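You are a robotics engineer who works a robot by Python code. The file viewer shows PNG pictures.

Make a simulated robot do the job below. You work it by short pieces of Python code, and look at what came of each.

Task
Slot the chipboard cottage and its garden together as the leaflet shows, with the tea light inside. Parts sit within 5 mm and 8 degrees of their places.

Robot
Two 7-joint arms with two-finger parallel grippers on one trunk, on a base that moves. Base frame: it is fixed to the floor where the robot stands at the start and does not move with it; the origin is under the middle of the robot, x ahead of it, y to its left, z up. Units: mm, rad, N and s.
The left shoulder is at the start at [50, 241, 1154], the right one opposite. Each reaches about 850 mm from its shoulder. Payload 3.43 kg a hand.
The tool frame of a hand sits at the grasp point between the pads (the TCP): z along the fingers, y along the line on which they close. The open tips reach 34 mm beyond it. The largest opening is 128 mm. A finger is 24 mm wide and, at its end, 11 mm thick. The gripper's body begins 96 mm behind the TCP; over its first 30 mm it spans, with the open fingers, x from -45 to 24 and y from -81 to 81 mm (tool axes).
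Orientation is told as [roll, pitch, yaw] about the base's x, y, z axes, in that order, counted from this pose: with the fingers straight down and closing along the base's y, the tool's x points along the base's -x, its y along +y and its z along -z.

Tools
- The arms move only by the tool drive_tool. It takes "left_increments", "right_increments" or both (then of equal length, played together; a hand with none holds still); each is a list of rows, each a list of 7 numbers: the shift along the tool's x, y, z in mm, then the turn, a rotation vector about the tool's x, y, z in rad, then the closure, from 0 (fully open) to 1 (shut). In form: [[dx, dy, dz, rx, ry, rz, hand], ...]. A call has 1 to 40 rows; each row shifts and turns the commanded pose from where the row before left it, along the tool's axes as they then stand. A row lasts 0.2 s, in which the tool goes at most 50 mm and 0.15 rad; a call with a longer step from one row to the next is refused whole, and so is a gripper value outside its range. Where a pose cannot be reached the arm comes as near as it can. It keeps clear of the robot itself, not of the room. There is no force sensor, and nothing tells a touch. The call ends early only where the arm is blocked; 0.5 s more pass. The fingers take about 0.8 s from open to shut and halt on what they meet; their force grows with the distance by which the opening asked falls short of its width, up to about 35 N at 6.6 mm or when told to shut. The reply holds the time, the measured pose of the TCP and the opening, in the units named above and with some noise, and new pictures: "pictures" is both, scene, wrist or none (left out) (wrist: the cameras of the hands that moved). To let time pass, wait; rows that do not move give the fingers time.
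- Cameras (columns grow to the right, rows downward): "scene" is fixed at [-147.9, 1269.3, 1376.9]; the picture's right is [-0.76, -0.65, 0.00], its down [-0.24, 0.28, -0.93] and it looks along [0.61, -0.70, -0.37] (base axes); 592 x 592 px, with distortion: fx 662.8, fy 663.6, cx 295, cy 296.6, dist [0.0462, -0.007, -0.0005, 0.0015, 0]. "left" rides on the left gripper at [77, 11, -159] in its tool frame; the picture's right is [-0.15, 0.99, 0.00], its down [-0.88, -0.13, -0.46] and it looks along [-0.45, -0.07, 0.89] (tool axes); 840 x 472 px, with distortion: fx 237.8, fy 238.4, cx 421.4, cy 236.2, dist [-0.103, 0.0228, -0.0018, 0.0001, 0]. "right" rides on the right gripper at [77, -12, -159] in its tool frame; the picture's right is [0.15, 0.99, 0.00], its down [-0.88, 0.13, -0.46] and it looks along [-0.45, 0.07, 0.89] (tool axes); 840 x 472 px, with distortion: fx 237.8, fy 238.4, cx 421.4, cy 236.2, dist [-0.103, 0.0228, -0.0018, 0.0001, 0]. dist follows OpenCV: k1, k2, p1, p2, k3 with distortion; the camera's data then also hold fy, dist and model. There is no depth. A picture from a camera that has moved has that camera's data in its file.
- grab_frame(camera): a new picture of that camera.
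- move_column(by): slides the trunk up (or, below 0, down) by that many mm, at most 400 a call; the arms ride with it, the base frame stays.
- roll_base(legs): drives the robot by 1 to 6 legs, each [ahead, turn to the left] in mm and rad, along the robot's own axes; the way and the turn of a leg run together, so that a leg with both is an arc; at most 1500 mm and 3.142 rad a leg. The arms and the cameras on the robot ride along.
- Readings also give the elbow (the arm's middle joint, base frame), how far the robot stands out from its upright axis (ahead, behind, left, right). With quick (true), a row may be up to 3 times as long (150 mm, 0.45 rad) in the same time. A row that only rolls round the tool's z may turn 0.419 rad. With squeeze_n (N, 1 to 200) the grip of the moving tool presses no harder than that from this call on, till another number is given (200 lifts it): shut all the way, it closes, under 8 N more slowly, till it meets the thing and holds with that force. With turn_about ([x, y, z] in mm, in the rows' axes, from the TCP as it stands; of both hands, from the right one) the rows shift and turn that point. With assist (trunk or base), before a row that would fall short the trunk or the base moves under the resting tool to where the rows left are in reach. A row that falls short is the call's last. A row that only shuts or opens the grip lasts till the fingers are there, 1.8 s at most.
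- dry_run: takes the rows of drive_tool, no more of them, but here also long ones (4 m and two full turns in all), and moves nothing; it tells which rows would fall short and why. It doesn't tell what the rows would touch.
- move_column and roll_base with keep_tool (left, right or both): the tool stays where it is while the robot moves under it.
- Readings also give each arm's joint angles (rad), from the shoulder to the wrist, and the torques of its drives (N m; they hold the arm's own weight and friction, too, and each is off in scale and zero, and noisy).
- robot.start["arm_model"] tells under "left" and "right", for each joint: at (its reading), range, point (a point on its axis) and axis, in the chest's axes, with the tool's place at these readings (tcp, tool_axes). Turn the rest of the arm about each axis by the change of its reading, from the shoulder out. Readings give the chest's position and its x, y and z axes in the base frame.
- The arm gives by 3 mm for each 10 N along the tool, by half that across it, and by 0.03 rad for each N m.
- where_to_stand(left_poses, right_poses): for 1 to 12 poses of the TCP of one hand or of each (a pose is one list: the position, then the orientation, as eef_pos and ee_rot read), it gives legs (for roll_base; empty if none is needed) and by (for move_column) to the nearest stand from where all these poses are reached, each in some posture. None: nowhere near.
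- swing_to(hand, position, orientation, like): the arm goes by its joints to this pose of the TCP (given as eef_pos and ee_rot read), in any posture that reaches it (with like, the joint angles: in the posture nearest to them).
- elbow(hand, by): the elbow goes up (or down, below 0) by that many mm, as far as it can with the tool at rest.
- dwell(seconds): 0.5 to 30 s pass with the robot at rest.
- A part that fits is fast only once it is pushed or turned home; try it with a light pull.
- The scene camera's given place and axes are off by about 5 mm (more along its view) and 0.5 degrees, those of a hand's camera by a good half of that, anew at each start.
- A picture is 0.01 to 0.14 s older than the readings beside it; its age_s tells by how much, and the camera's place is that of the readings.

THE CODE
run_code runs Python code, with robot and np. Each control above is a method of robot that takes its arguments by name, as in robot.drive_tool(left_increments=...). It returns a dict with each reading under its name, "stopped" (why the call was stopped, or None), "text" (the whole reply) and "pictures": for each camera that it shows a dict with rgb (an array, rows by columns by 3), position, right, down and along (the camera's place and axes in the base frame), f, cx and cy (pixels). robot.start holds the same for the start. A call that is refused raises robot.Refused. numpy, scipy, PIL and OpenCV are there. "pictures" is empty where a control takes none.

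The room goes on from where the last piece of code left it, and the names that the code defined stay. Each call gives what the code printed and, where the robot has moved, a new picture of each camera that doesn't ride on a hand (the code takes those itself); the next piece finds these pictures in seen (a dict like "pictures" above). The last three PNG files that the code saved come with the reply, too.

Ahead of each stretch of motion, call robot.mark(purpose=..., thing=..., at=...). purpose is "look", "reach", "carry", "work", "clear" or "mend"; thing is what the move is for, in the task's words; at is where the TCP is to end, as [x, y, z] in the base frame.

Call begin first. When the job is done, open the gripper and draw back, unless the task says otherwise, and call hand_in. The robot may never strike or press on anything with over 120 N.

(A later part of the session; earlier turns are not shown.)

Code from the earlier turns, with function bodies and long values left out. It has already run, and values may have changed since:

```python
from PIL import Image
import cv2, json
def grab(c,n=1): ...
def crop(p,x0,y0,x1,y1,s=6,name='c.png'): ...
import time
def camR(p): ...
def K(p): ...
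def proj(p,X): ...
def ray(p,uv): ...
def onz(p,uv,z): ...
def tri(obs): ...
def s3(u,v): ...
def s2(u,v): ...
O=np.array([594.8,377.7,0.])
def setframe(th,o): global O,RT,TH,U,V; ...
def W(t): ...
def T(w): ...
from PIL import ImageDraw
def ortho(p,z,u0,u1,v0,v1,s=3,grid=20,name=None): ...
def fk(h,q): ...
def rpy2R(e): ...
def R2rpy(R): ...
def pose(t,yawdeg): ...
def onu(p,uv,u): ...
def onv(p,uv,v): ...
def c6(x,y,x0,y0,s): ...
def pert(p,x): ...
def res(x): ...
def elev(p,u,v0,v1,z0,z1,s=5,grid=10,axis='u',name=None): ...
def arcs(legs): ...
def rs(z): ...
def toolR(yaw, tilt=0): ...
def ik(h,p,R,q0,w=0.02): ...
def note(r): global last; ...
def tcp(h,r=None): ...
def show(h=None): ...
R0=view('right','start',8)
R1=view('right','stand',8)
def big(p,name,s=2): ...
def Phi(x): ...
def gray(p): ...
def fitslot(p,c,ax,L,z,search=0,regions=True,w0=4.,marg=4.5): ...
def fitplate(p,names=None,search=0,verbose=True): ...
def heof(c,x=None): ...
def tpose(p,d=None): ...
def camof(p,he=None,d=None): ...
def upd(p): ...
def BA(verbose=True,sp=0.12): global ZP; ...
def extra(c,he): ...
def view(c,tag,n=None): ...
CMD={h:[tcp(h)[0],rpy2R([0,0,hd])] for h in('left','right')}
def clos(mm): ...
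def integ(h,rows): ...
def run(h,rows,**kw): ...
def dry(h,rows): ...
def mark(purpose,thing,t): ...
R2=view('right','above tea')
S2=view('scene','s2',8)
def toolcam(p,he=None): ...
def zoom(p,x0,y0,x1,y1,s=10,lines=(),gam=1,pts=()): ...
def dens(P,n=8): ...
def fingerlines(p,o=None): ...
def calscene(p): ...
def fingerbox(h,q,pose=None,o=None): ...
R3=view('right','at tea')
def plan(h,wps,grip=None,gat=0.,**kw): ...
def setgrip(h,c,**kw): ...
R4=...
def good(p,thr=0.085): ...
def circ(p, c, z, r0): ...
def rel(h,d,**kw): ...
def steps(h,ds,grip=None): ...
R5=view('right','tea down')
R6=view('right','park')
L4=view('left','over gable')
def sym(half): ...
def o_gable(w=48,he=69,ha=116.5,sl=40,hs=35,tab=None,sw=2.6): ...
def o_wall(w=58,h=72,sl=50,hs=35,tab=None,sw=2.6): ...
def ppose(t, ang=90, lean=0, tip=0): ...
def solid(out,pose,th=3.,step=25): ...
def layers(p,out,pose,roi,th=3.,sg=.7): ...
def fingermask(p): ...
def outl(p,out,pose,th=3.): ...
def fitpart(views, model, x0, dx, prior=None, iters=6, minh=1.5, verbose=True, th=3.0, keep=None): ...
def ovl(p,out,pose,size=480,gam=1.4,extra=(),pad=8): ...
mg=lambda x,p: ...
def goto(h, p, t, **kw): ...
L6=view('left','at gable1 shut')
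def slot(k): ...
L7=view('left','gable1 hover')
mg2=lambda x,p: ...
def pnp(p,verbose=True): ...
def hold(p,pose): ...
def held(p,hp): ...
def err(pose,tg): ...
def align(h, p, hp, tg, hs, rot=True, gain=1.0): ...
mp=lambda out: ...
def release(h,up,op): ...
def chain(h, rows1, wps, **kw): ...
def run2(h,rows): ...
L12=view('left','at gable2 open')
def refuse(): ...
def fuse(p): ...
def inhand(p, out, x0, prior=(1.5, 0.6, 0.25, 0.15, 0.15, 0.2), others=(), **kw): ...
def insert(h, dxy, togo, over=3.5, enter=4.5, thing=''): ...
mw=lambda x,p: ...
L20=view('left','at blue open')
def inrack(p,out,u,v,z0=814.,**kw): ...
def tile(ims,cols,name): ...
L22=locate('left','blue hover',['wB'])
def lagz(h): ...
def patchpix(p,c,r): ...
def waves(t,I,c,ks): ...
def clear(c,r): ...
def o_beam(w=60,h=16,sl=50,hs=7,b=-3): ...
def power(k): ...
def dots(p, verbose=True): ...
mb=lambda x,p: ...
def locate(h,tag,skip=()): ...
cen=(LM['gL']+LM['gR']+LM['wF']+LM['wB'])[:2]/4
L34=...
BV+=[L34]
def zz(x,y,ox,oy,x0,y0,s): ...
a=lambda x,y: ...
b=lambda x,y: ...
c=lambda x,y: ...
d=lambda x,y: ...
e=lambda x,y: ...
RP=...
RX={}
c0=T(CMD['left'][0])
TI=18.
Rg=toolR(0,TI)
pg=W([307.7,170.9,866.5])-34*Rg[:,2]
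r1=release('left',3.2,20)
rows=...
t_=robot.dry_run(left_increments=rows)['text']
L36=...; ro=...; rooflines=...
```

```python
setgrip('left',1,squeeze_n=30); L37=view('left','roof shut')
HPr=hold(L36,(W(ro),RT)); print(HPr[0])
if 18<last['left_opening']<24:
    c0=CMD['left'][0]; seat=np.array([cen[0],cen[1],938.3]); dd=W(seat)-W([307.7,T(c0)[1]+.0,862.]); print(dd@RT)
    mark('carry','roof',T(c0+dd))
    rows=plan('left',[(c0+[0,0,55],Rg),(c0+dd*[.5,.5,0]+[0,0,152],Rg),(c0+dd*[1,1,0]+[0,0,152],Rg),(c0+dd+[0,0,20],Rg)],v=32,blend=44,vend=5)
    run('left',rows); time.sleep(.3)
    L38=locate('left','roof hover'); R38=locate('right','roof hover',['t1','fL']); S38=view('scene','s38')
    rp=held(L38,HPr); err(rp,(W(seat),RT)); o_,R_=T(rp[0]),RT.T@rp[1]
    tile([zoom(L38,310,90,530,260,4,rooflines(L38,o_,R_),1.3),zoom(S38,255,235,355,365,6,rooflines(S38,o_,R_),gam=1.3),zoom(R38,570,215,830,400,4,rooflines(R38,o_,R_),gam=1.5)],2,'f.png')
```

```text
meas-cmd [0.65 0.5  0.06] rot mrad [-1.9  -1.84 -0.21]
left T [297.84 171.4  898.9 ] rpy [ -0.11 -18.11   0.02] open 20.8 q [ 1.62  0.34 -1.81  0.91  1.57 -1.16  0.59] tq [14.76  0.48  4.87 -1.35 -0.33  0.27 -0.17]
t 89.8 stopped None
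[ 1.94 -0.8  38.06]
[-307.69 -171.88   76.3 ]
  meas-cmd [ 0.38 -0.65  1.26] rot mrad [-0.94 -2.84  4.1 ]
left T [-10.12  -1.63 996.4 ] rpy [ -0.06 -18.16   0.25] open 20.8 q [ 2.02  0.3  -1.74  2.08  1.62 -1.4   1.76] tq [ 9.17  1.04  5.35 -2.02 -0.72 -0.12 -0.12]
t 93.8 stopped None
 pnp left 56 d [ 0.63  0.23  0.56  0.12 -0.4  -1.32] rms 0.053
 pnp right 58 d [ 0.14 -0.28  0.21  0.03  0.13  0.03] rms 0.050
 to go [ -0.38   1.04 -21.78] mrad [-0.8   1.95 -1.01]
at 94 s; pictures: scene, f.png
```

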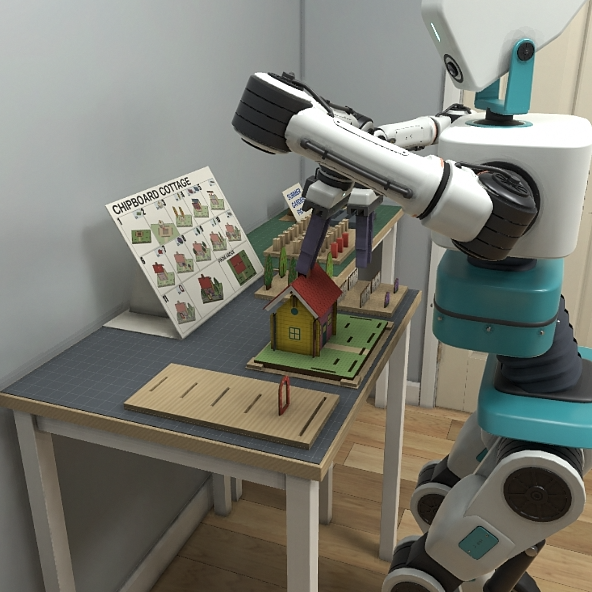

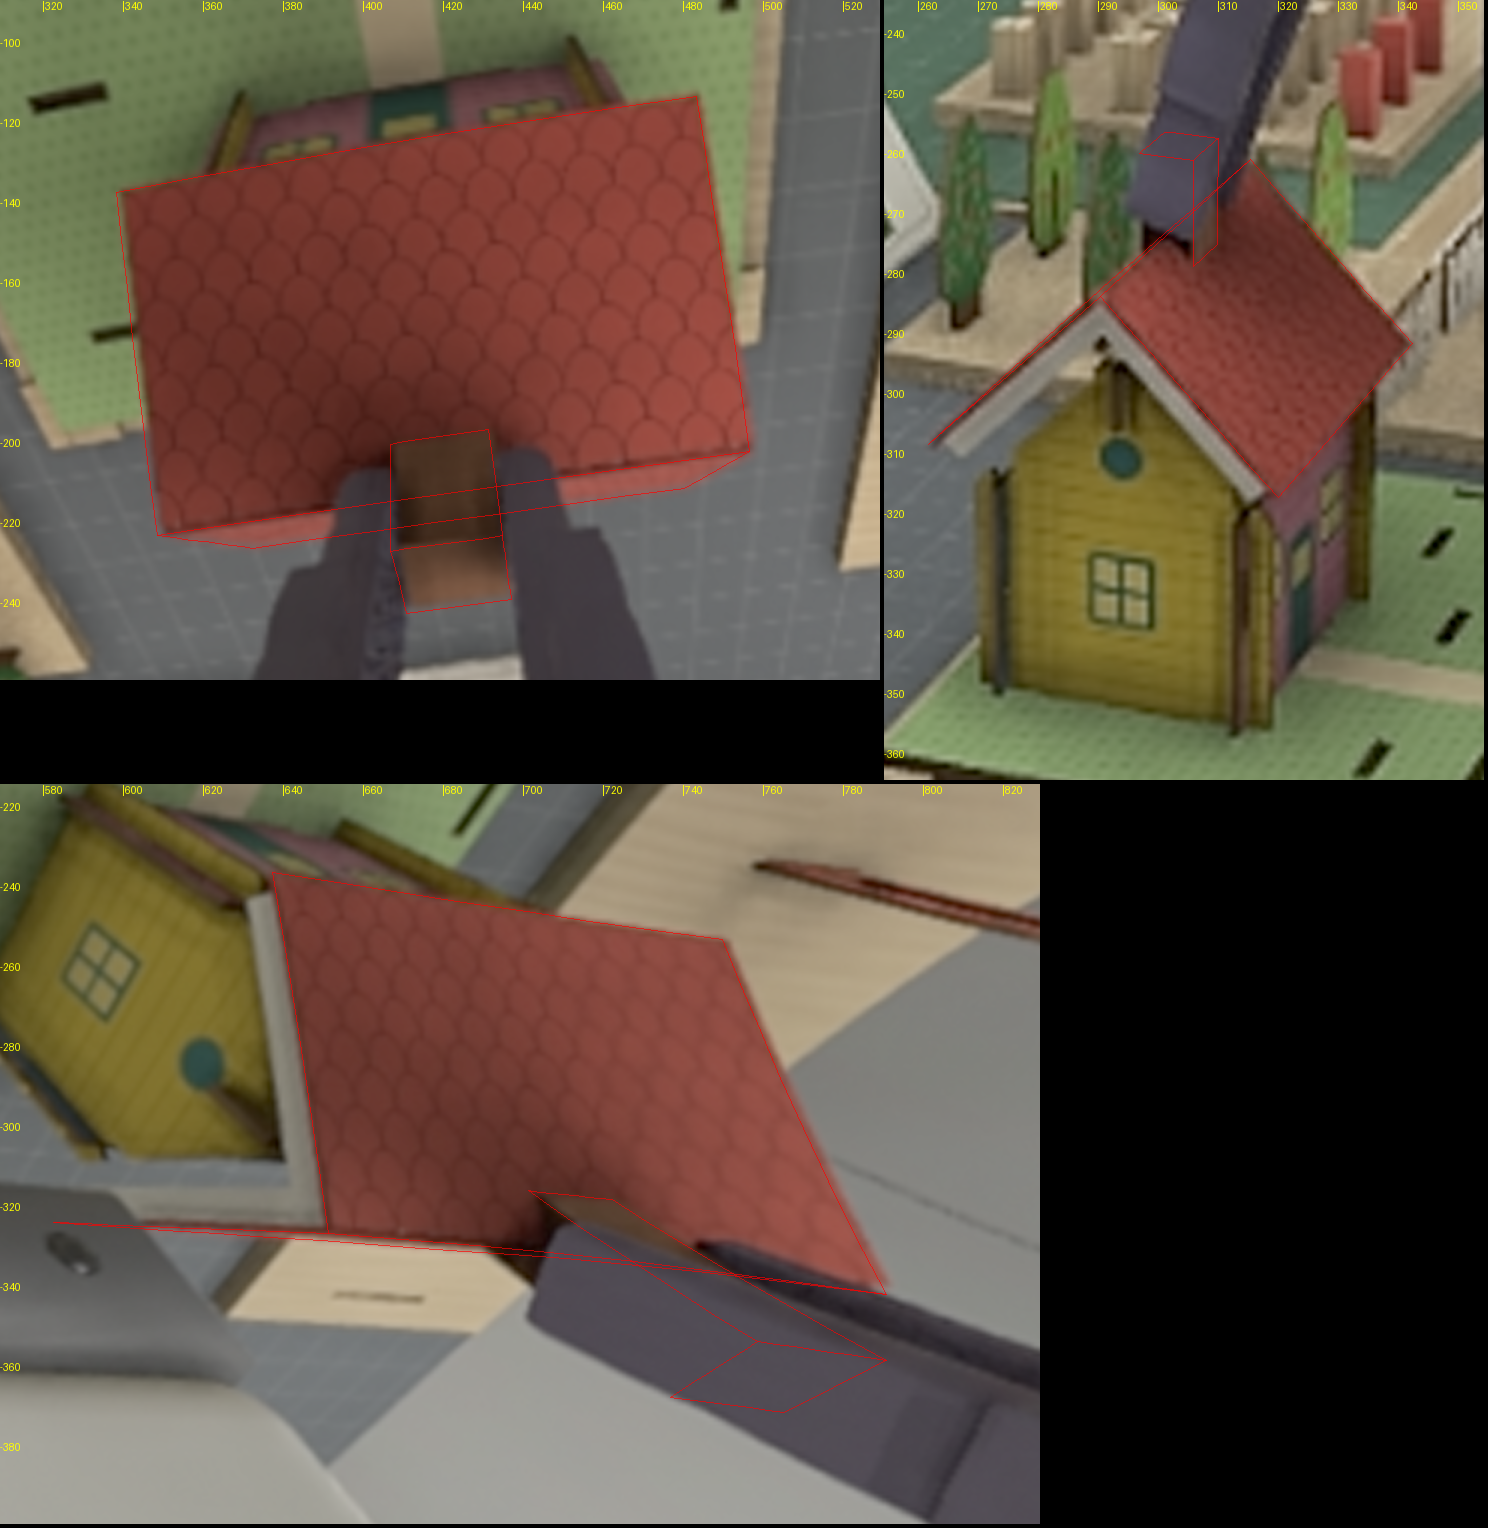

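```python
HPr=(HPr[0]+[0,.8,0],HPr[1]); tq0=last['left_joint torques'][0]
run('left',steps('left',[[-.3,.2,-3],[0,0,-5],[0,0,-5],[0,0,-4],[0,0,-3],[0,0,-2],[0,0,-1]])); time.sleep(.2)
L39=locate('left','roof down'); S39=view('scene','s39'); R39=locate('right','roof down',['t1','fL'])
rp=held(L39,HPr); err(rp,(W(seat),RT)); o_,R_=T(rp[0]),RT.T@rp[1]; print(last['left_joint torques'][0]-tq0)
tile([zoom(S39,255,255,355,365,7,rooflines(S39,o_,R_),gam=1.3),zoom(R39,555,205,775,340,5,rooflines(R39,o_,R_),gam=1.5)],2,'f.png')
```

```text
meas-cmd [0.21 0.8  2.26] rot mrad [-3.8  -2.85  1.16]
left T [-10.59   0.02 974.4 ] rpy [ -0.23 -18.16   0.14] open 20.8 q [ 1.98  0.29 -1.77  2.1   1.56 -1.37  1.79] tq [ 8.26  1.76  4.12 -2.54 -0.69 -0.33 -0.2 ]
t 95.4 stopped None
 pnp left 55 d [ 0.91 -0.27  0.2  -0.11 -0.33 -0.71] rms 0.051
 pnp right 60 d [ 0.13 -0.35  0.25  0.11  0.08 -0.05] rms 0.046
 to go [ 0.33 -0.12  0.18] mrad [2.91 1.64 1.22]
-0.9100000000000001
at 95 s; pictures: scene, f.png
```

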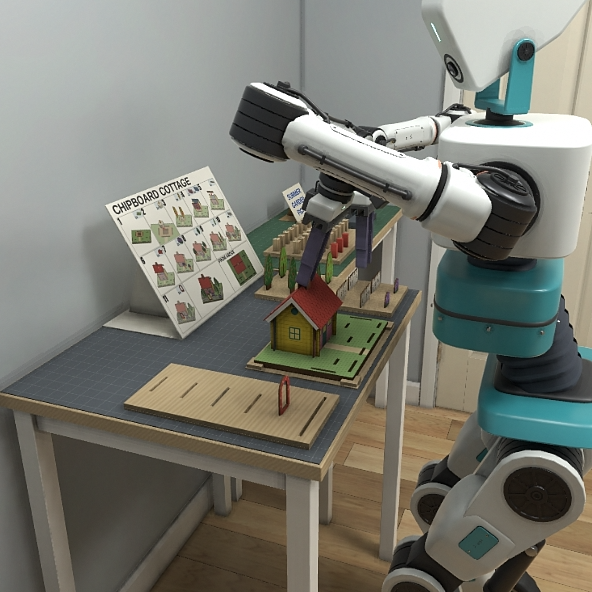

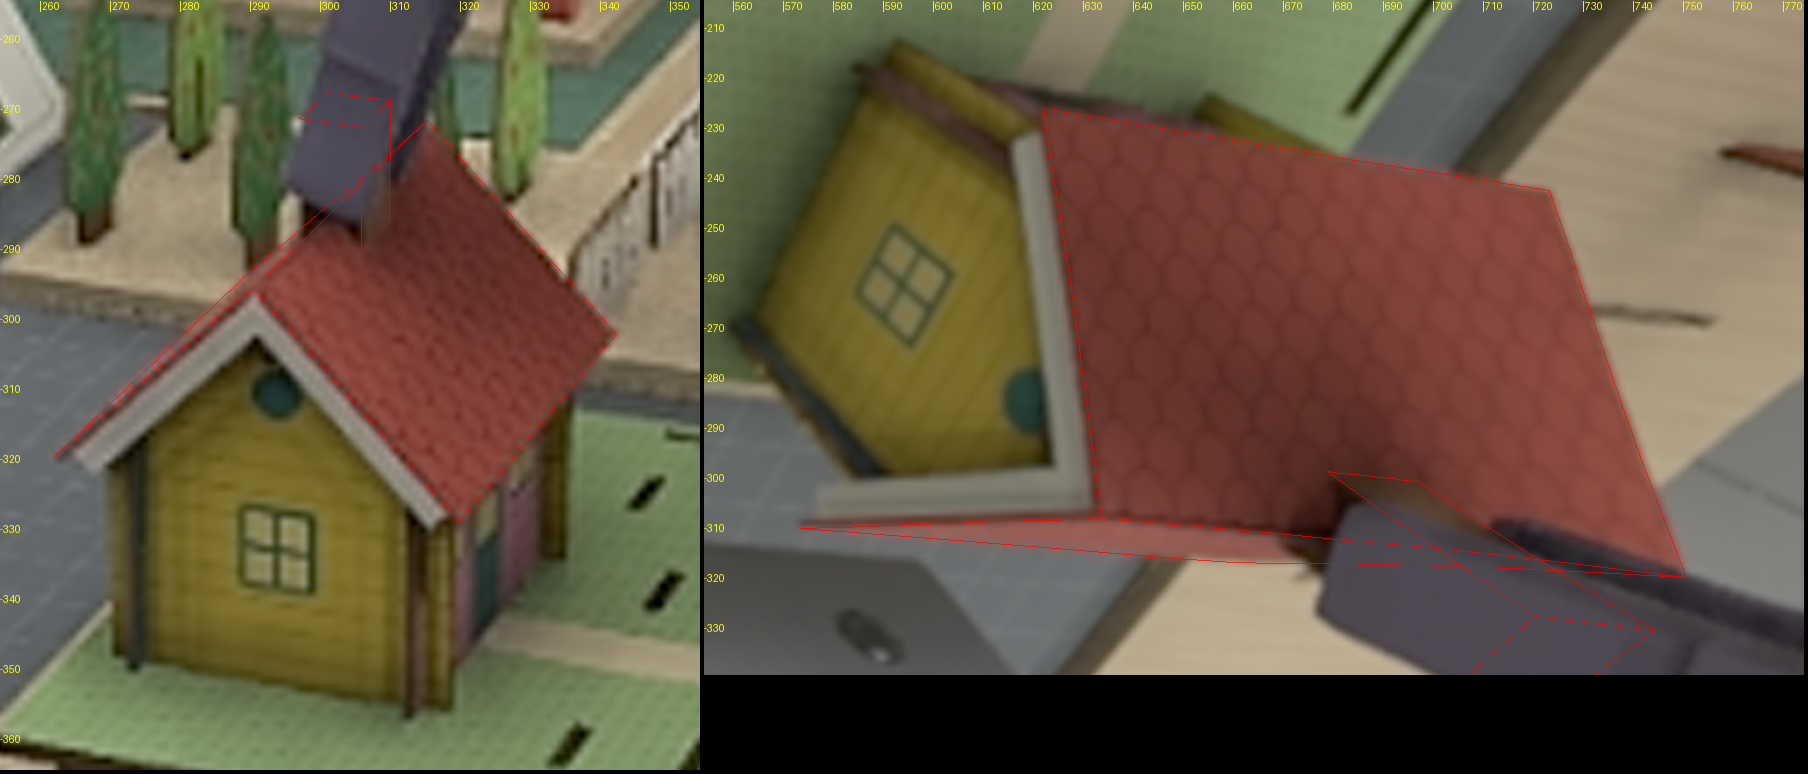

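```python
c0=CMD['left'][0]
mark('clear','roof',[-45,295,930])
run('left',release('left',.8,44),squeeze_n=200)
c0=CMD['left'][0]
rows=plan('left',[(c0+W([-12,0,62])-O,Rg),(W([-35,150,1015]),toolR(0,6)),(W([-45,295,930]),toolR(0))],v=40,blend=40,vend=8,grip=clos(20),gat=.5)
run('left',rows); time.sleep(.2)
L40=locate('left','park'); S40=view('scene','s40'); R40=locate('right','roof alone',['t1','fL']); big(L40,'l.png')
def toolelev(p,x,s=7):
    q=toolcam(p); ys=np.arange(-45,45,1/s); zs=np.arange(-70,42,1/s); Y,Z=np.meshgrid(ys,zs)
    uv=proj(q,np.c_[np.full(Y.size,x),Y.ravel(),Z.ravel()]).astype(np.float32)
    a=cv2.remap(p['f32'],uv[:,0].reshape(Y.shape),uv[:,1].reshape(Y.shape),cv2.INTER_CUBIC); im=Image.fromarray((255*np.clip(a/255,0,1)**(1/1.5)).astype(np.uint8)); d=ImageDraw.Draw(im,'RGBA')
    for y in range(-40,45,5): d.line([((y+45)*s,0),((y+45)*s,im.height)],fill=(0,255,255,70)); d.text(((y+45)*s,2),str(y))
    for z in range(-70,42,10): d.line([(0,(z+70)*s),(im.width,(z+70)*s)],fill=(0,255,255,70)); d.text((2,(z+70)*s),str(z))
    return im
sp=np.array([cen[0],cen[1],938.2])
tile([toolelev(L6,12),toolelev(L22,12),zoom(S40,255,255,355,365,7,rooflines(S40,sp),gam=1.3)],3,'f.png')
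```

```text
meas-cmd [0.33 0.86 0.76] rot mrad [-3.8  -0.84 -1.83]
left T [-10.47   0.08 973.7 ] rpy [ -0.23 -18.05  -0.03] open 43.8 q [ 1.98  0.29 -1.78  2.1   1.56 -1.37  1.79] tq [ 9.35  0.96  5.41 -2.63 -0.47 -0.32 -0.22]
t 96.3 stopped None
  meas-cmd [1.13 1.61 0.6 ] rot mrad [ 1.01  4.   -2.6 ]
left T [-43.87 296.61 930.6 ] rpy [ 0.06  0.23 -0.15] open 19.8 q [ 1.85  1.32 -1.84  2.23  1.63 -1.54  0.88] tq [ 5.91 -1.58  5.14 -0.92 -0.25 -0.07 -0.1 ]
t 99.2 stopped None
 pnp left 33 d [-0.05 -0.45  0.39 -0.87 -0.1  -0.49] rms 0.055
 pnp right 60 d [ 0.21 -0.29  0.27 -0.02  0.29 -0.03] rms 0.045
at 99 s; pictures: scene, l.png, f.png
```

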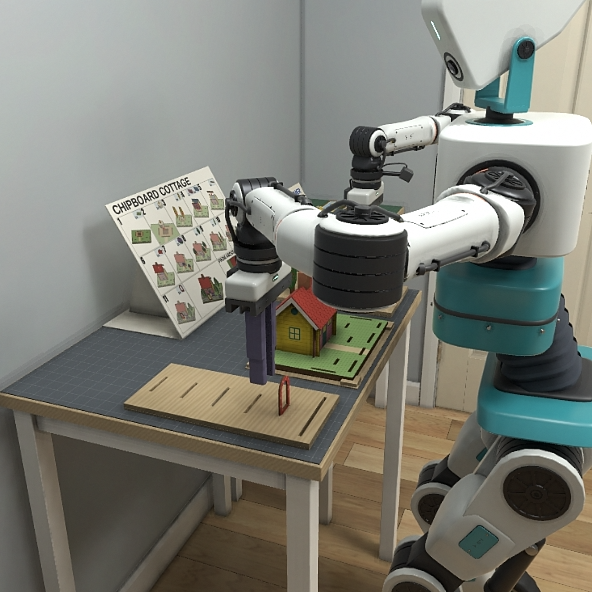

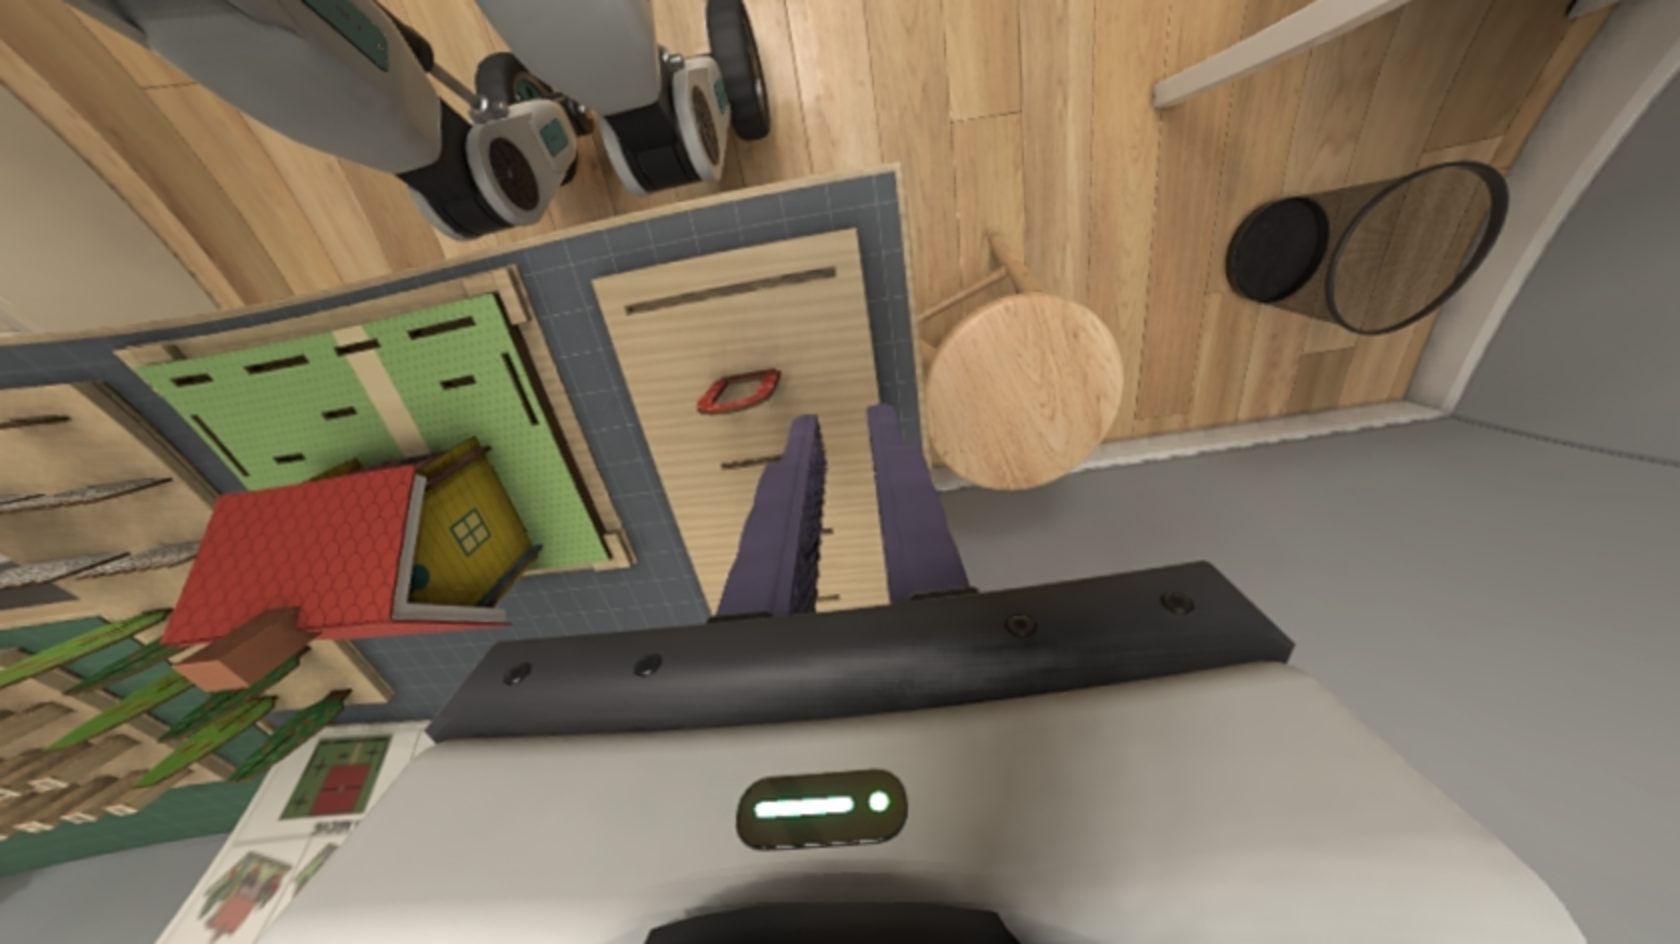

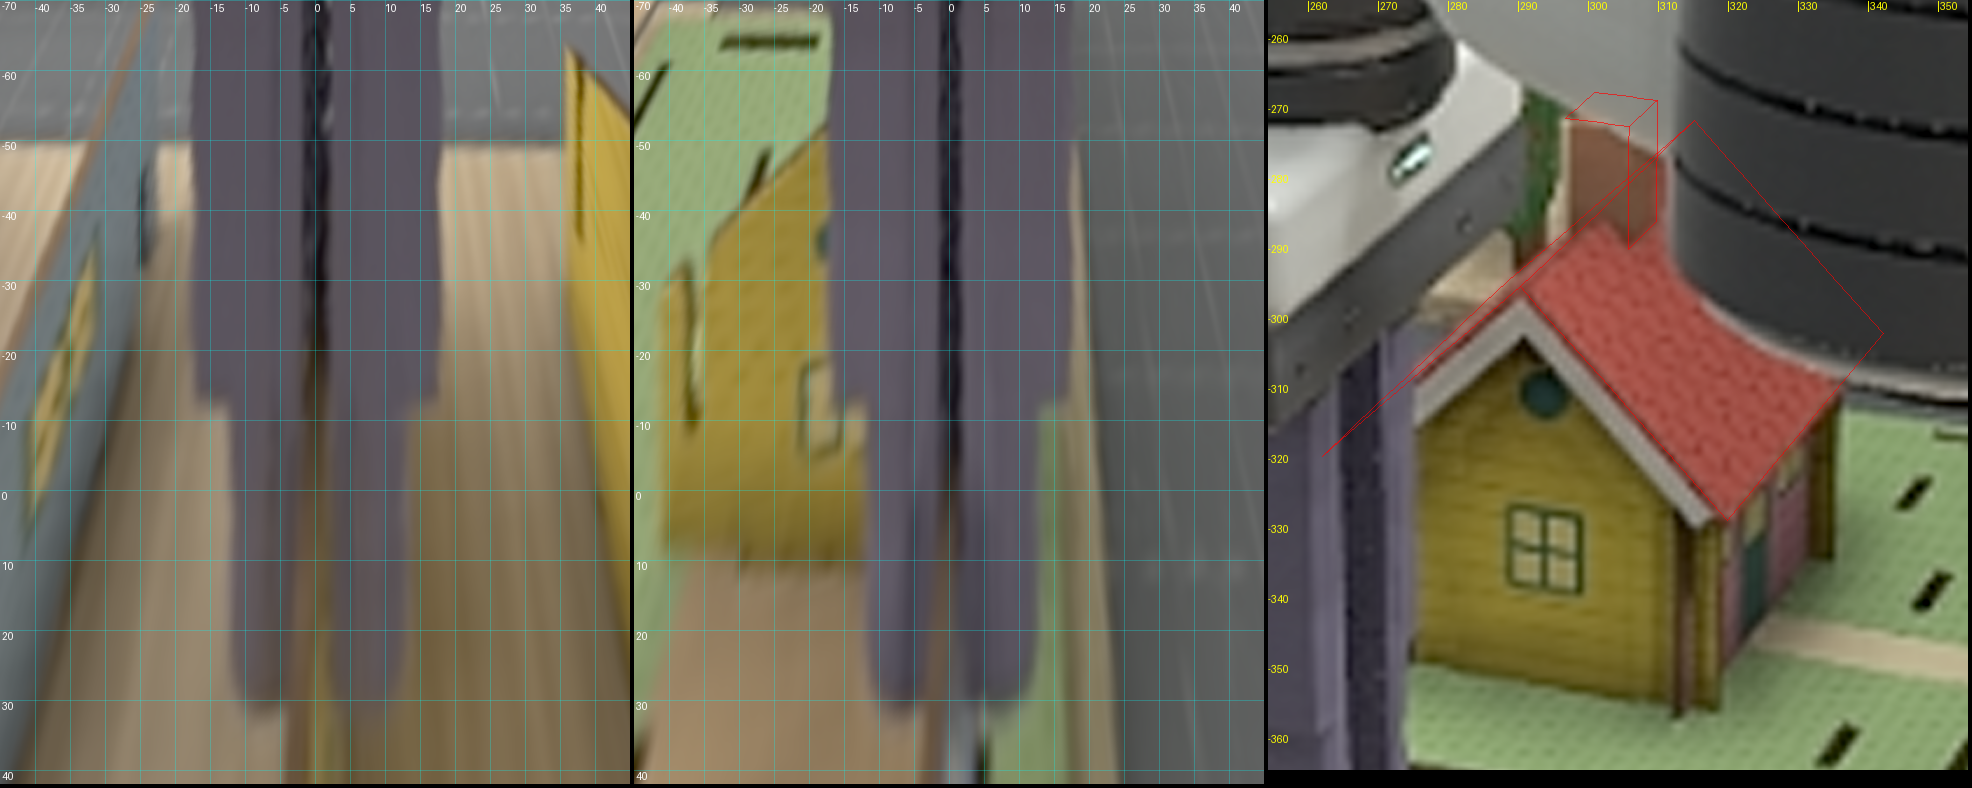

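```python
BV+=[L38,L40]
for p in (R0,R1,R2,R3,R4,R5,R6): upd(p)
tile([elev(R4,57,-275,-205,805,905,5),elev(R4,57,-365,-295,805,905,5),elev(R3,177,-275,-205,805,905,5),elev(R3,177,-365,-295,805,905,5),elev(R6,57,-275,-205,805,905,5),
elev(R6,-3,-375,-285,805,865,5),elev(R6,-56,-285,-195,805,865,5),elev(R4,-3,-285,-195,805,865,5),elev(R1,-105,-270,-210,805,865,5),elev(R0,-108,-360,-300,805,865,5)],5,'e1.png')
tile([ortho(R6,814,-135,90,-385,-190,4,10),ortho(R1,814,-135,210,-385,-190,2.8,10)],2,'o1.png')
```

```text
at 99 s; pictures: e1.png, o1.png
```

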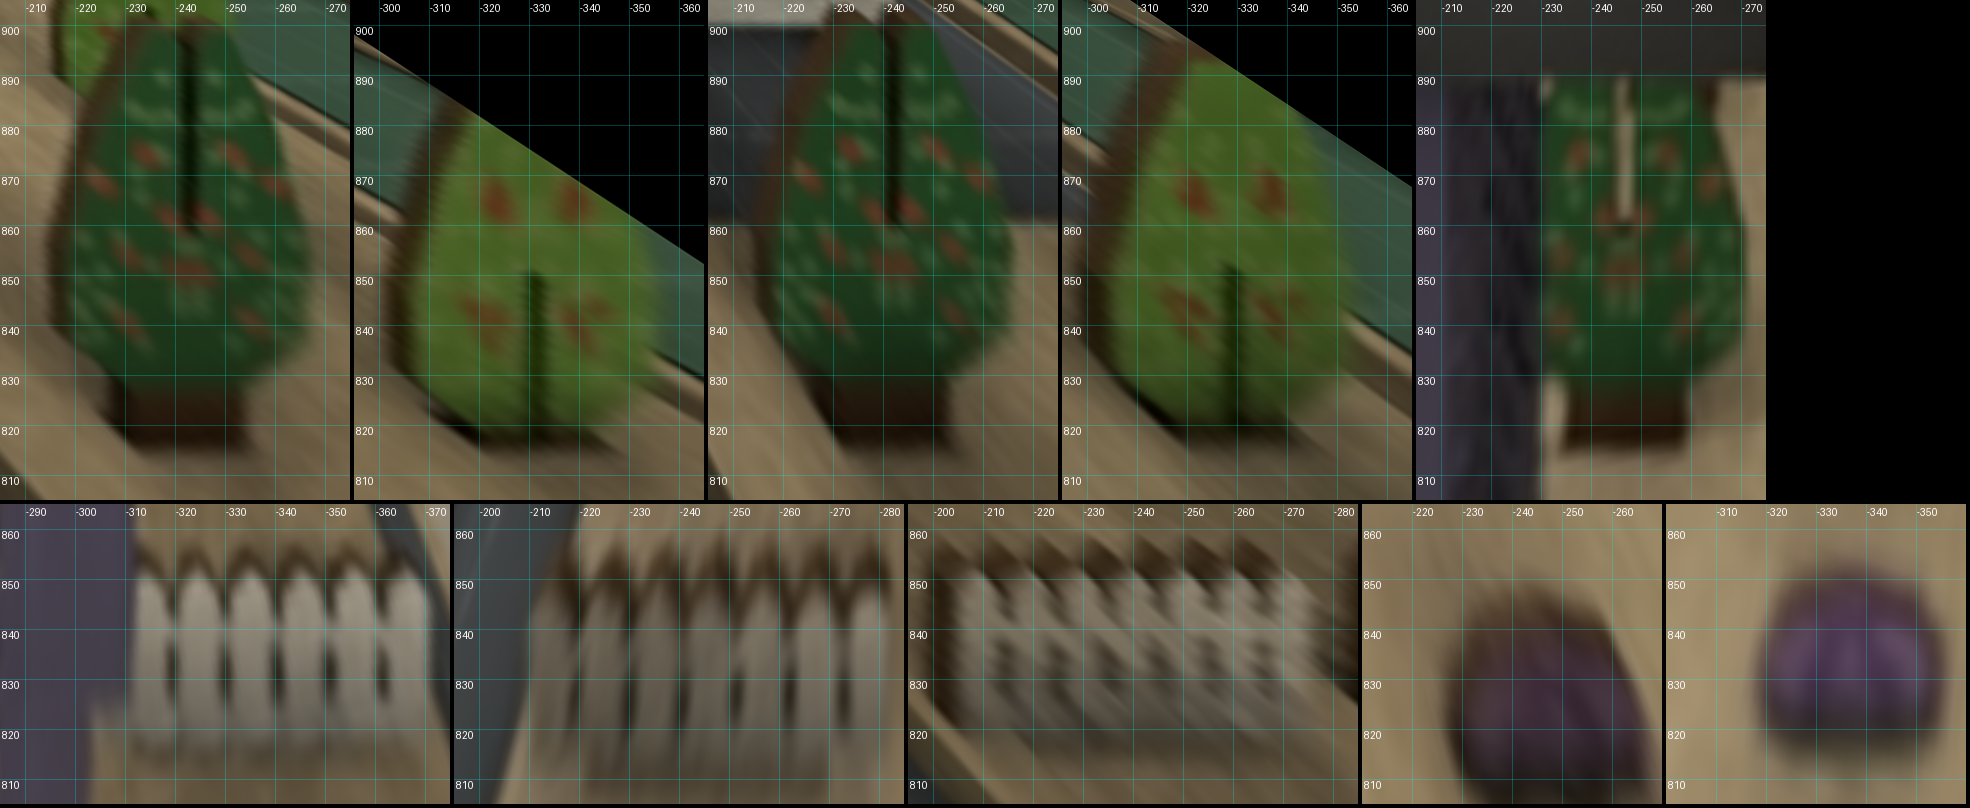

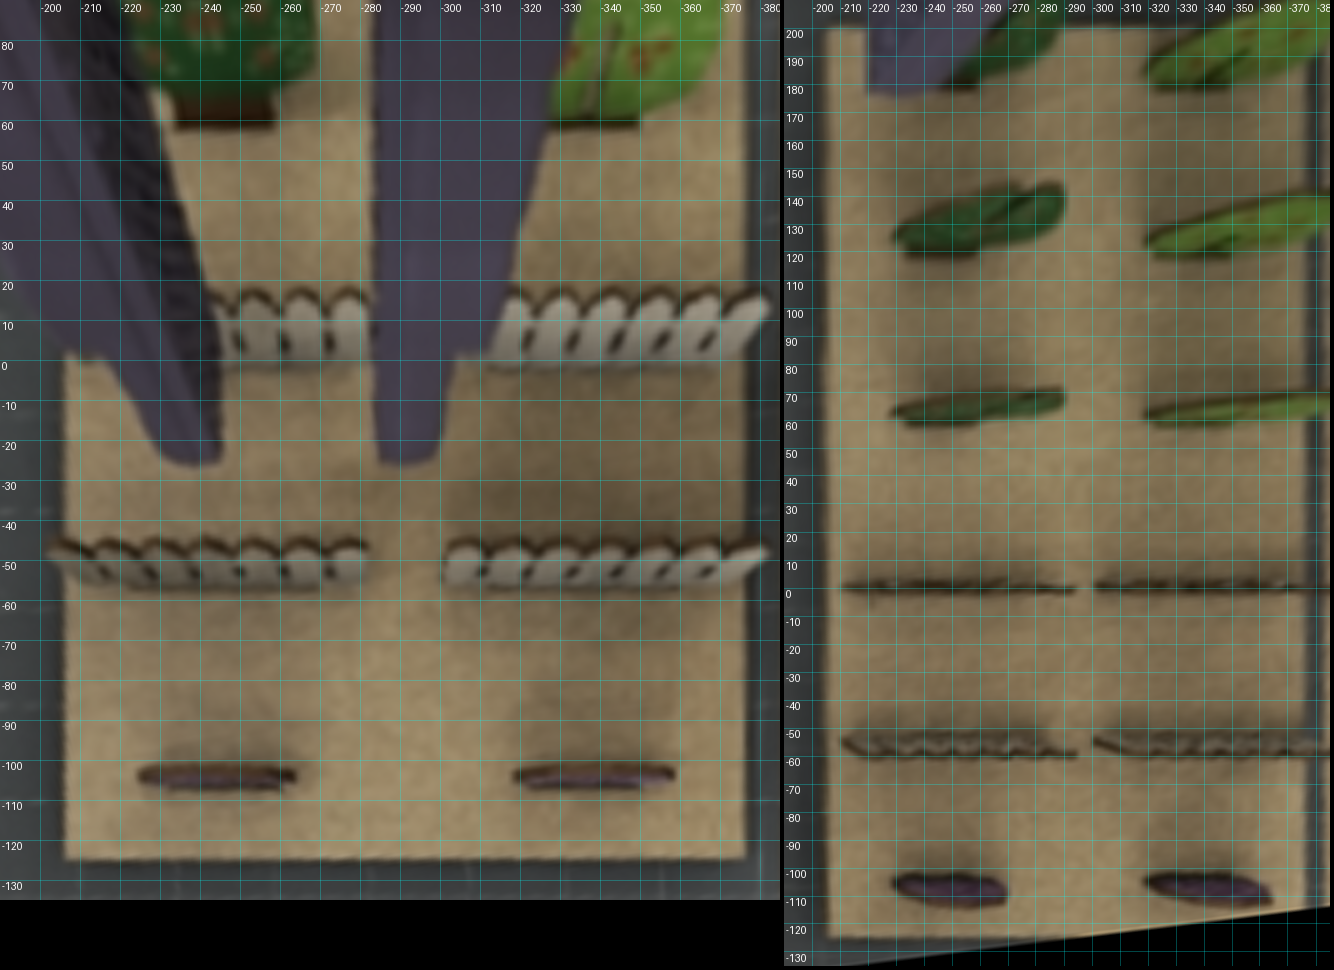

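```python
def o_bush(w=19,h=33,hc=14,n=9):
    a0=-np.arcsin(min(.95,hc/(h-hc))); A=np.linspace(a0,np.pi/2-.15,n); return sym([[w*np.cos(a),hc+(h-hc)*np.sin(a)] for a in A])
def o_dark(w1=23.5,w2=24.5,w3=19.5,w4=9,H=86,sw=2.3): return sym([[12.5,0],[12.5,13],[w1,24],[w2,45],[w3,65],[w4,H],[sw+1.2,H],[sw,H-6],[sw,45]])
def o_light(w1=23.5,w2=24.5,w3=19.5,w4=8.5,H=86,sw=2.3): return sym([[sw,45],[sw,6],[sw+1.2,0],[11,0],[11,9],[w1,24],[w2,45],[w3,65],[w4,H]])
def o_fence(w=36,H=38,hv=30):
    p=2*w/7; pts=[[w,0],[w,hv+2]]
    for i in range(3): pts+=[[w-p*(i+.5),H],[w-p*(i+1),hv]]
    return sym(pts+[[.01,H]])
RK={}
mbu=lambda x,p:(o_bush(x[2],x[3],x[4]),ppose([x[0],x[1],814],90,0,0))
for k,v in(('bu1',-246),('bu2',-336)):
    RK[k],_=fitpart([R6,R1,R4,R0,L7],mbu,[-105,v,19,33,14],[.3]*5,prior=[2,2,2,3,2],iters=7,minh=4)
mdk=lambda x,p:(o_dark(*x[2:7]),ppose([x[0],x[1],814],90,0,0))
for k,u,vs in(('d1',60,[R4,R6,R1,L7]),('d2',120,[R2,R3,R1]),('d3',180,[R2,R3])):
    RK[k],_=fitpart(vs,mdk,[u+.2,-246,23.5,24.5,19.5,9,86],[.3]*7,prior=[2,2,1,1,1,1,2],iters=7,minh=4)
mlt=lambda x,p:(o_light(*x[2:7]),ppose([x[0],x[1],806],90,0,0))
for k,u,vs in(('l1',60,[R4,R6,R1,L7]),('l2',120,[R2,R3,R1]),('l3',180,[R2,R3,R1])):
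    RK[k],_=fitpart(vs,mlt,[u+.2,-336,23.5,24.5,19.5,8.5,86],[.3]*7,prior=[2,2,1,1,1,1,2],iters=7,minh=14)
mfe=lambda x,p:(o_fence(*x[2:5]),ppose([x[0],x[1],814],90,0,0))
for k,u,v in(('f1',-55,-246),('f2',-55,-336),('f3',0,-246),('f4',0,-336)):
    RK[k],_=fitpart([R6,R4,R1],mfe,[u,v,36,38,31],[.3]*5,prior=[2,2,1,2,2],iters=7,minh=4)
tile([ovl(R6,*mbu(RK['bu1'],0),size=380,gam=1.7),ovl(R1,*mbu(RK['bu1'],0),size=380,gam=1.7),ovl(R0,*mbu(RK['bu2'],0),size=380,gam=1.7),ovl(R6,*mfe(RK['f2'],0),gam=1.7),ovl(R4,*mdk(RK['d1'],0),size=650,gam=1.7),ovl(R3,*mdk(RK['d3'],0),size=600,gam=1.7),ovl(R1,*mlt(RK['l3'],0),gam=1.7),ovl(R4,*mlt(RK['l1'],0),size=700,gam=1.7),ovl(R4,*mfe(RK['f3'],0),size=600,gam=1.7)],4,'f.png')
```

```text
fit [-104.52, -246.015, 19.062, 30.09, 6.438] sd [0.011, 0.065, 0.063, 0.091, 0.133] step [-0.02, -0.23, 0.18, -0.15, -0.63] [(20, 0.861), (17, 0.955), (61, 0.97), (2, 0.922), (21, 0.873)]
fit [-104.425, -336.456, 19.154, 29.702, 7.304] sd [0.022, 0.072, 0.078, 0.135, 0.23] step [0.0, -0.05, 0.02, 0.01, -0.63] [(19, 0.739), (16, 0.966), (12, 0.936), (24, 0.892)]
fit [60.445, -246.065, 24.797, 23.098, 16.717, 7.925, 83.305] sd [0.029, 0.046, 0.065, 0.033, 0.038, 0.102, 0.073] step [0.02, -0.03, 0.06, 0.0, 0.01, 0.06, -0.09] [(141, 0.83), (19, 0.814), (21, 0.926), (59, 0.887)]
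fit [121.181, -251.342, 25.557, 22.324, 16.082, 9.839, 82.057] sd [0.008, 0.095, 0.163, 0.078, 0.075, 0.158, 0.092] step [0.08, -0.67, -0.91, 0.09, 0.04, 0.08, -0.53] [(112, 0.949), (154, 0.806), (25, 0.627)]
fit [181.436, -247.287, 24.725, 23.55, 16.855, 7.842, 81.67] sd [0.038, 0.075, 0.099, 0.12, 0.11, 0.054, 0.061] step [0.07, -0.14, 0.03, 0.0, -0.1, 0.05, -0.11] [(117, 0.775), (147, 0.719)]
fit [60.387, -335.566, 24.669, 23.972, 17.493, 8.666, 83.655] sd [0.048, 0.107, 0.074, 0.056, 0.055, 0.231, 0.209] step [0.01, -0.03, 0.1, -0.03, -0.03, -0.02, 0.04] [(122, 0.834), (22, 0.247), (23, 0.758), (55, 0.755)]
fit [120.806, -336.351, 25.532, 24.479, 18.279, 7.258, 83.586] sd [0.014, 0.179, 0.38, 0.148, 0.149, 0.826, 1.586] step [0.05, -0.35, 0.01, -0.46, -0.48, -0.12, -0.73] [(47, 0.743), (94, 0.917), (25, 0.699)]
fit [181.673, -338.21, 25.371, 23.122, 16.798, 8.187, 81.702] sd [0.024, 0.094, 0.101, 0.074, 0.067, 0.104, 0.066] step [0.12, -0.4, 0.02, -0.11, -0.11, -0.05, -0.19] [(108, 0.78), (162, 0.75), (28, 0.644)]
fit [-54.512, -246.536, 35.98, 33.677, 26.262] sd [0.011, 0.061, 0.064, 0.065, 0.15] step [0.02, -0.07, -0.11, -0.37, 0.08] [(38, 0.789), (90, 0.9), (23, 0.892)]
fit [-54.46, -336.011, 36.287, 34.897, 25.917] sd [0.018, 0.067, 0.072, 0.173, 0.156] step [-0.0, -0.07, 0.05, 0.01, -0.21] [(40, 0.797), (26, 0.326), (28, 0.612)]
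fit [0.559, -246.59, 36.193, 33.273, 26.456] sd [0.032, 0.087, 0.045, 0.076, 0.121] step [0.08, -0.2, 0.01, -0.13, -0.28] [(12, 0.747), (70, 0.862), (21, 0.817)]
fit [1.059, -337.105, 35.494, 38.808, 24.031] sd [0.051, 0.126, 0.099, 0.275, 0.15] step [-0.04, 0.12, 0.04, 0.14, 0.24] [(33, 0.498), (72, 0.764), (22, 0.816)]
at 99 s; pictures: f.png
```

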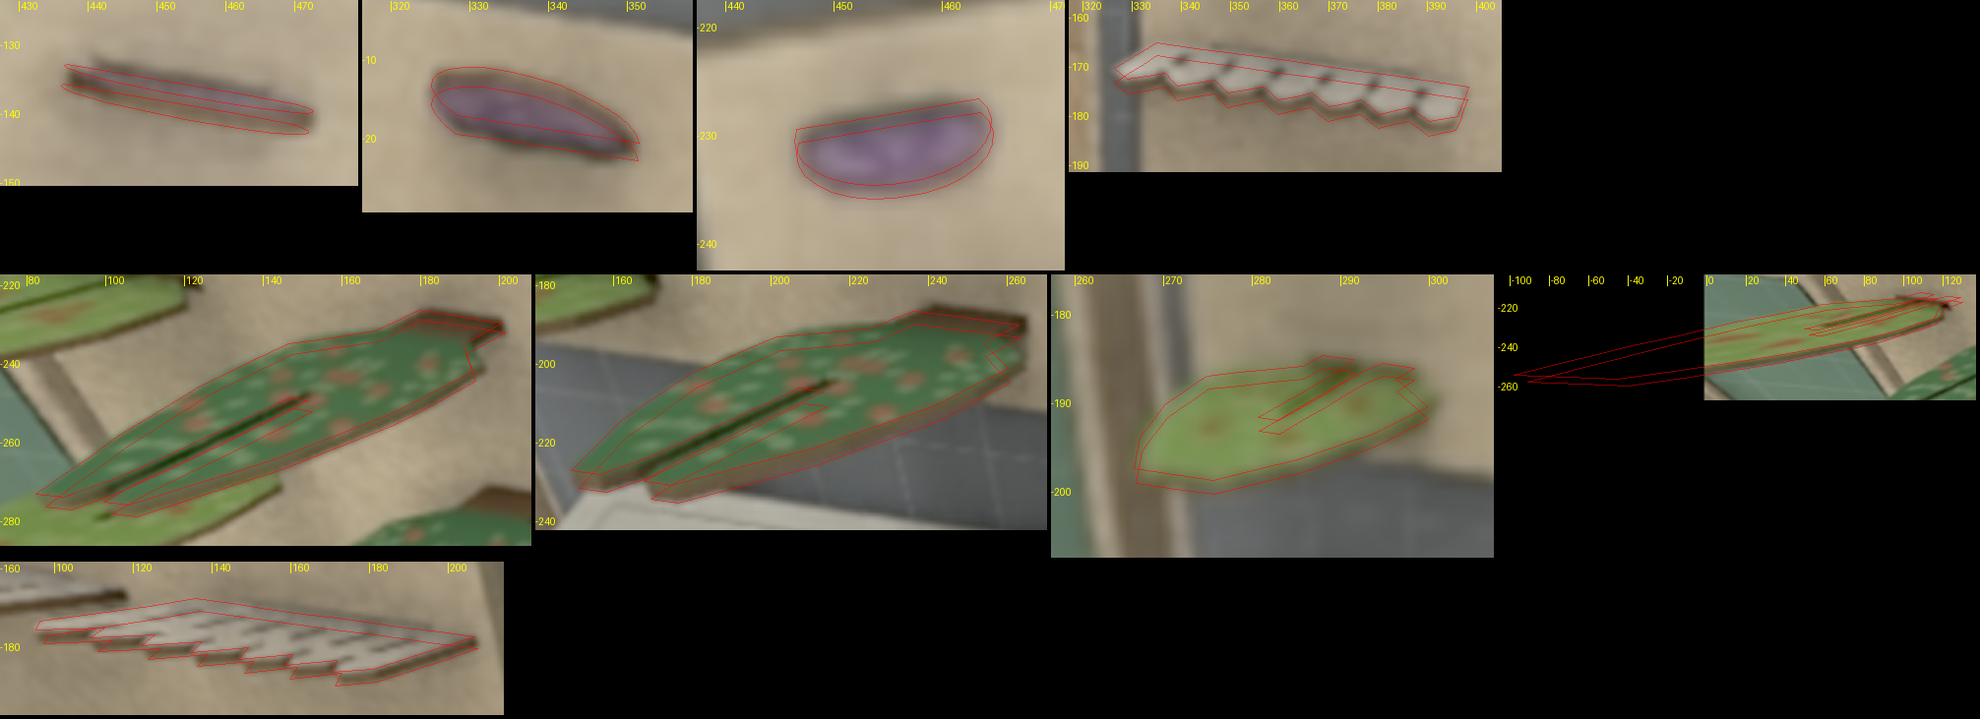

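```python
OBU=o_bush(19.1,30,7); ODK=o_dark(24.8,23.2,16.8,7.9,83); OLT=o_light(24.8,23.5,17.2,8.3,83); OFE=o_fence(36,34,26.3)
rows=plan('right',[(W([-104.5,-246,905]),toolR(-90)),(W([-104.5,-246,866]),toolR(-90))],v=36,w=.14,blend=36,vend=6,grip=clos(18))
t_=robot.dry_run(right_increments=rows)['text']; print(len(rows),t_)
if 'every row' in t_:
    mark('reach','bush',[-104.5,-246,866]); run('right',rows); time.sleep(.2)
    R41=view('right','at bush1 open'); ps,h0=inrack(R41,OBU,-104.5,-246,minh=3); big(R41,'r.png')
    tile([ovl(R41,OBU,ps,size=600,pad=20,extra=fingerlines(R41))],3,'f.png')
```

```text
15 every row is in reach
  meas-cmd [-1.6  0.4 -0.6] rot mrad [-1.  -2.   4.2]
right T [-106.1 -245.6  865.4] rpy [  0.11  -0.06 -89.76] open 18.1 q [ 1.45  1.13 -1.69  2.48 -1.79  1.47 -0.21] tq [ 6.03  0.73  5.94  1.51  0.03 -0.35  0.07]
t 102.6 stopped None
fit [-104.686, -244.835, 813.797, 90.527, 1.237, 0.004] sd [0.085, 0.153, 0.279, 0.148, 0.325, 0.05] step [-0.07, -0.12, -0.23, -0.06, 0.42, 0.0] [(23, 0.895)]
 tcp [-105.64 -245.77  865.24] in hand [ 0.98  0.86 51.44]
at 103 s; pictures: scene, r.png, f.png
```

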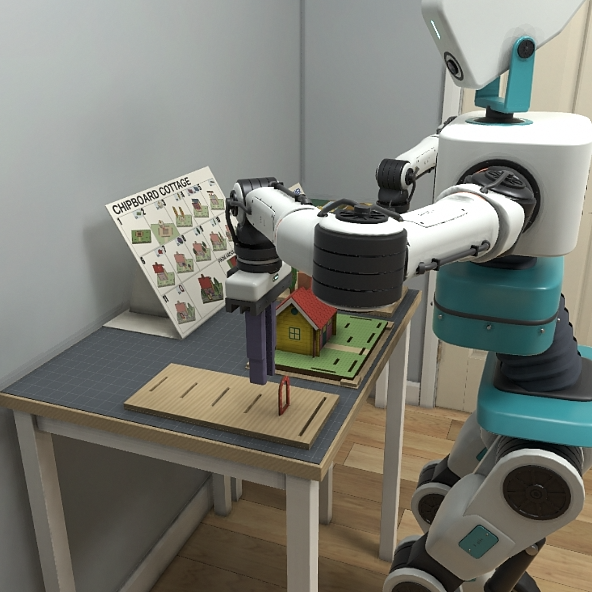

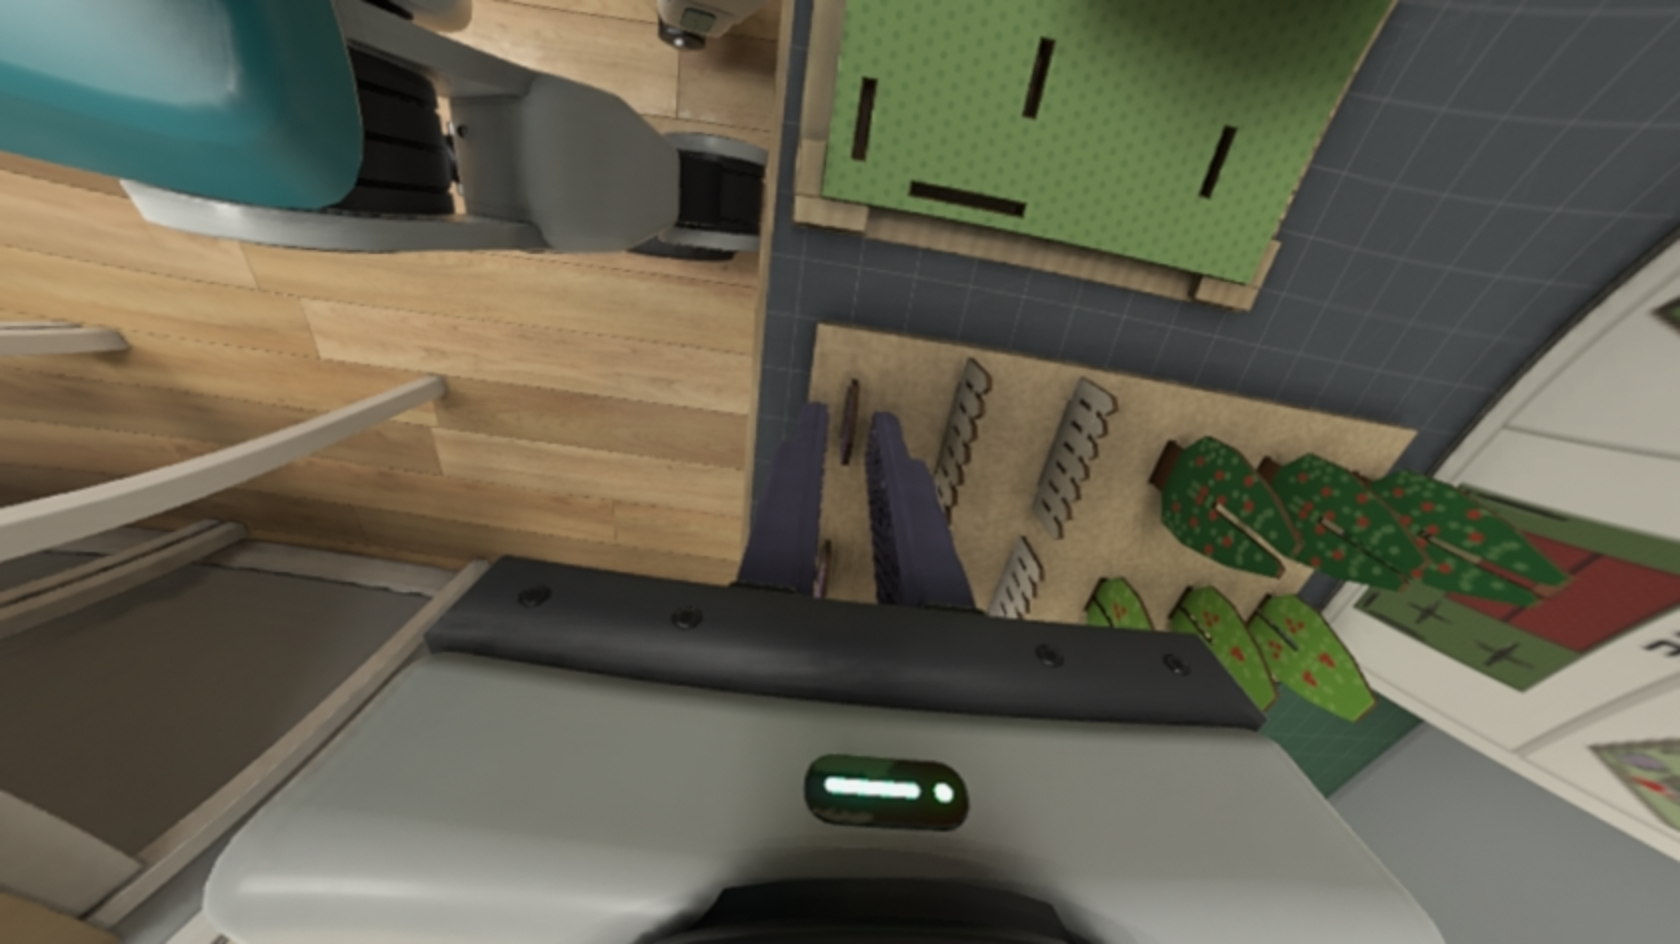

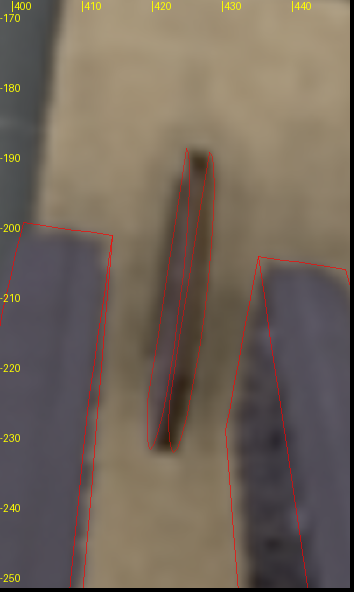

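```python
R41['fit']=fitplate(R41,['b2','t2','t3','fR'],verbose=False); good(R41); print(list(R41['obs'])); BV+=[R41]; refuse(); BA(False); print(R41['d']*[1,1,1,1e3,1e3,1e3])
ps,h0=inrack(R41,OBU,-104.5,-246,minh=3)
setgrip('right',1); R42=locate('right','bush1 shut')
HP=inhand(R42,OBU,[h0[0],.5,h0[2]],prior=(.5,1,.25,.15,.15,.2),minh=3)
tile([ovl(R41,OBU,ps,size=600,pad=20,extra=fingerlines(R41)),ovl(R42,OBU,held(R42,HP),size=600,pad=20,gam=1.8),zoom(R42,400,170,450,250,8,gam=1.8),toolelev(R42,12,6)],4,'f.png')
```

```text
['b2', 't2', 't3', 'fR']
left 31 [  77.35   10.63 -160.31]
right 7 [  76.74  -11.28 -158.82]
HE L [1.06 0.7  3.78 0.69 0.97 4.99] +- [0.24 0.23 1.23 0.56 0.62 0.61]
HE R [ 2.01 -1.36  0.59  0.95 -4.34 -1.94] +- [0.3  0.26 1.24 0.54 0.72 0.64]
{'plate': np.float64(814.2490243813371)} [1.23]
[ 0.13 -0.89  0.19 -0.04  0.01 -0.72]
fit [-104.846, -245.155, 813.641, 90.615, 1.006, -0.002] sd [0.082, 0.146, 0.275, 0.141, 0.307, 0.05] step [0.01, -0.04, -0.03, 0.07, -0.0, -0.01] [(24, 0.893)]
 tcp [-105.92 -246.62  865.5 ] in hand [ 1.52  0.99 51.86]
  meas-cmd [-1.25  0.49 -0.6 ] rot mrad [-0.99 -3.    4.2 ]
right T [-105.75 -245.51  865.4 ] rpy [  0.17  -0.06 -89.76] open 2.0 q [ 1.45  1.13 -1.69  2.48 -1.79  1.47 -0.21] tq [ 6.24  1.01  6.14  2.27  0.18 -0.17  0.01]
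t 103.4 stopped None
 pnp right 33 d [-0.04 -0.92  0.36 -0.08  0.07 -1.61] rms 0.062
fit [0.898, 0.278, 51.82, 0.007, 0.003, 0.003] sd [0.131, 0.081, 0.247, 0.148, 0.15, 0.199] step [-0.01, -0.02, -0.03, 0.01, -0.01, -0.01] [(8, 0.919)]
at 103 s; pictures: scene, f.png
```

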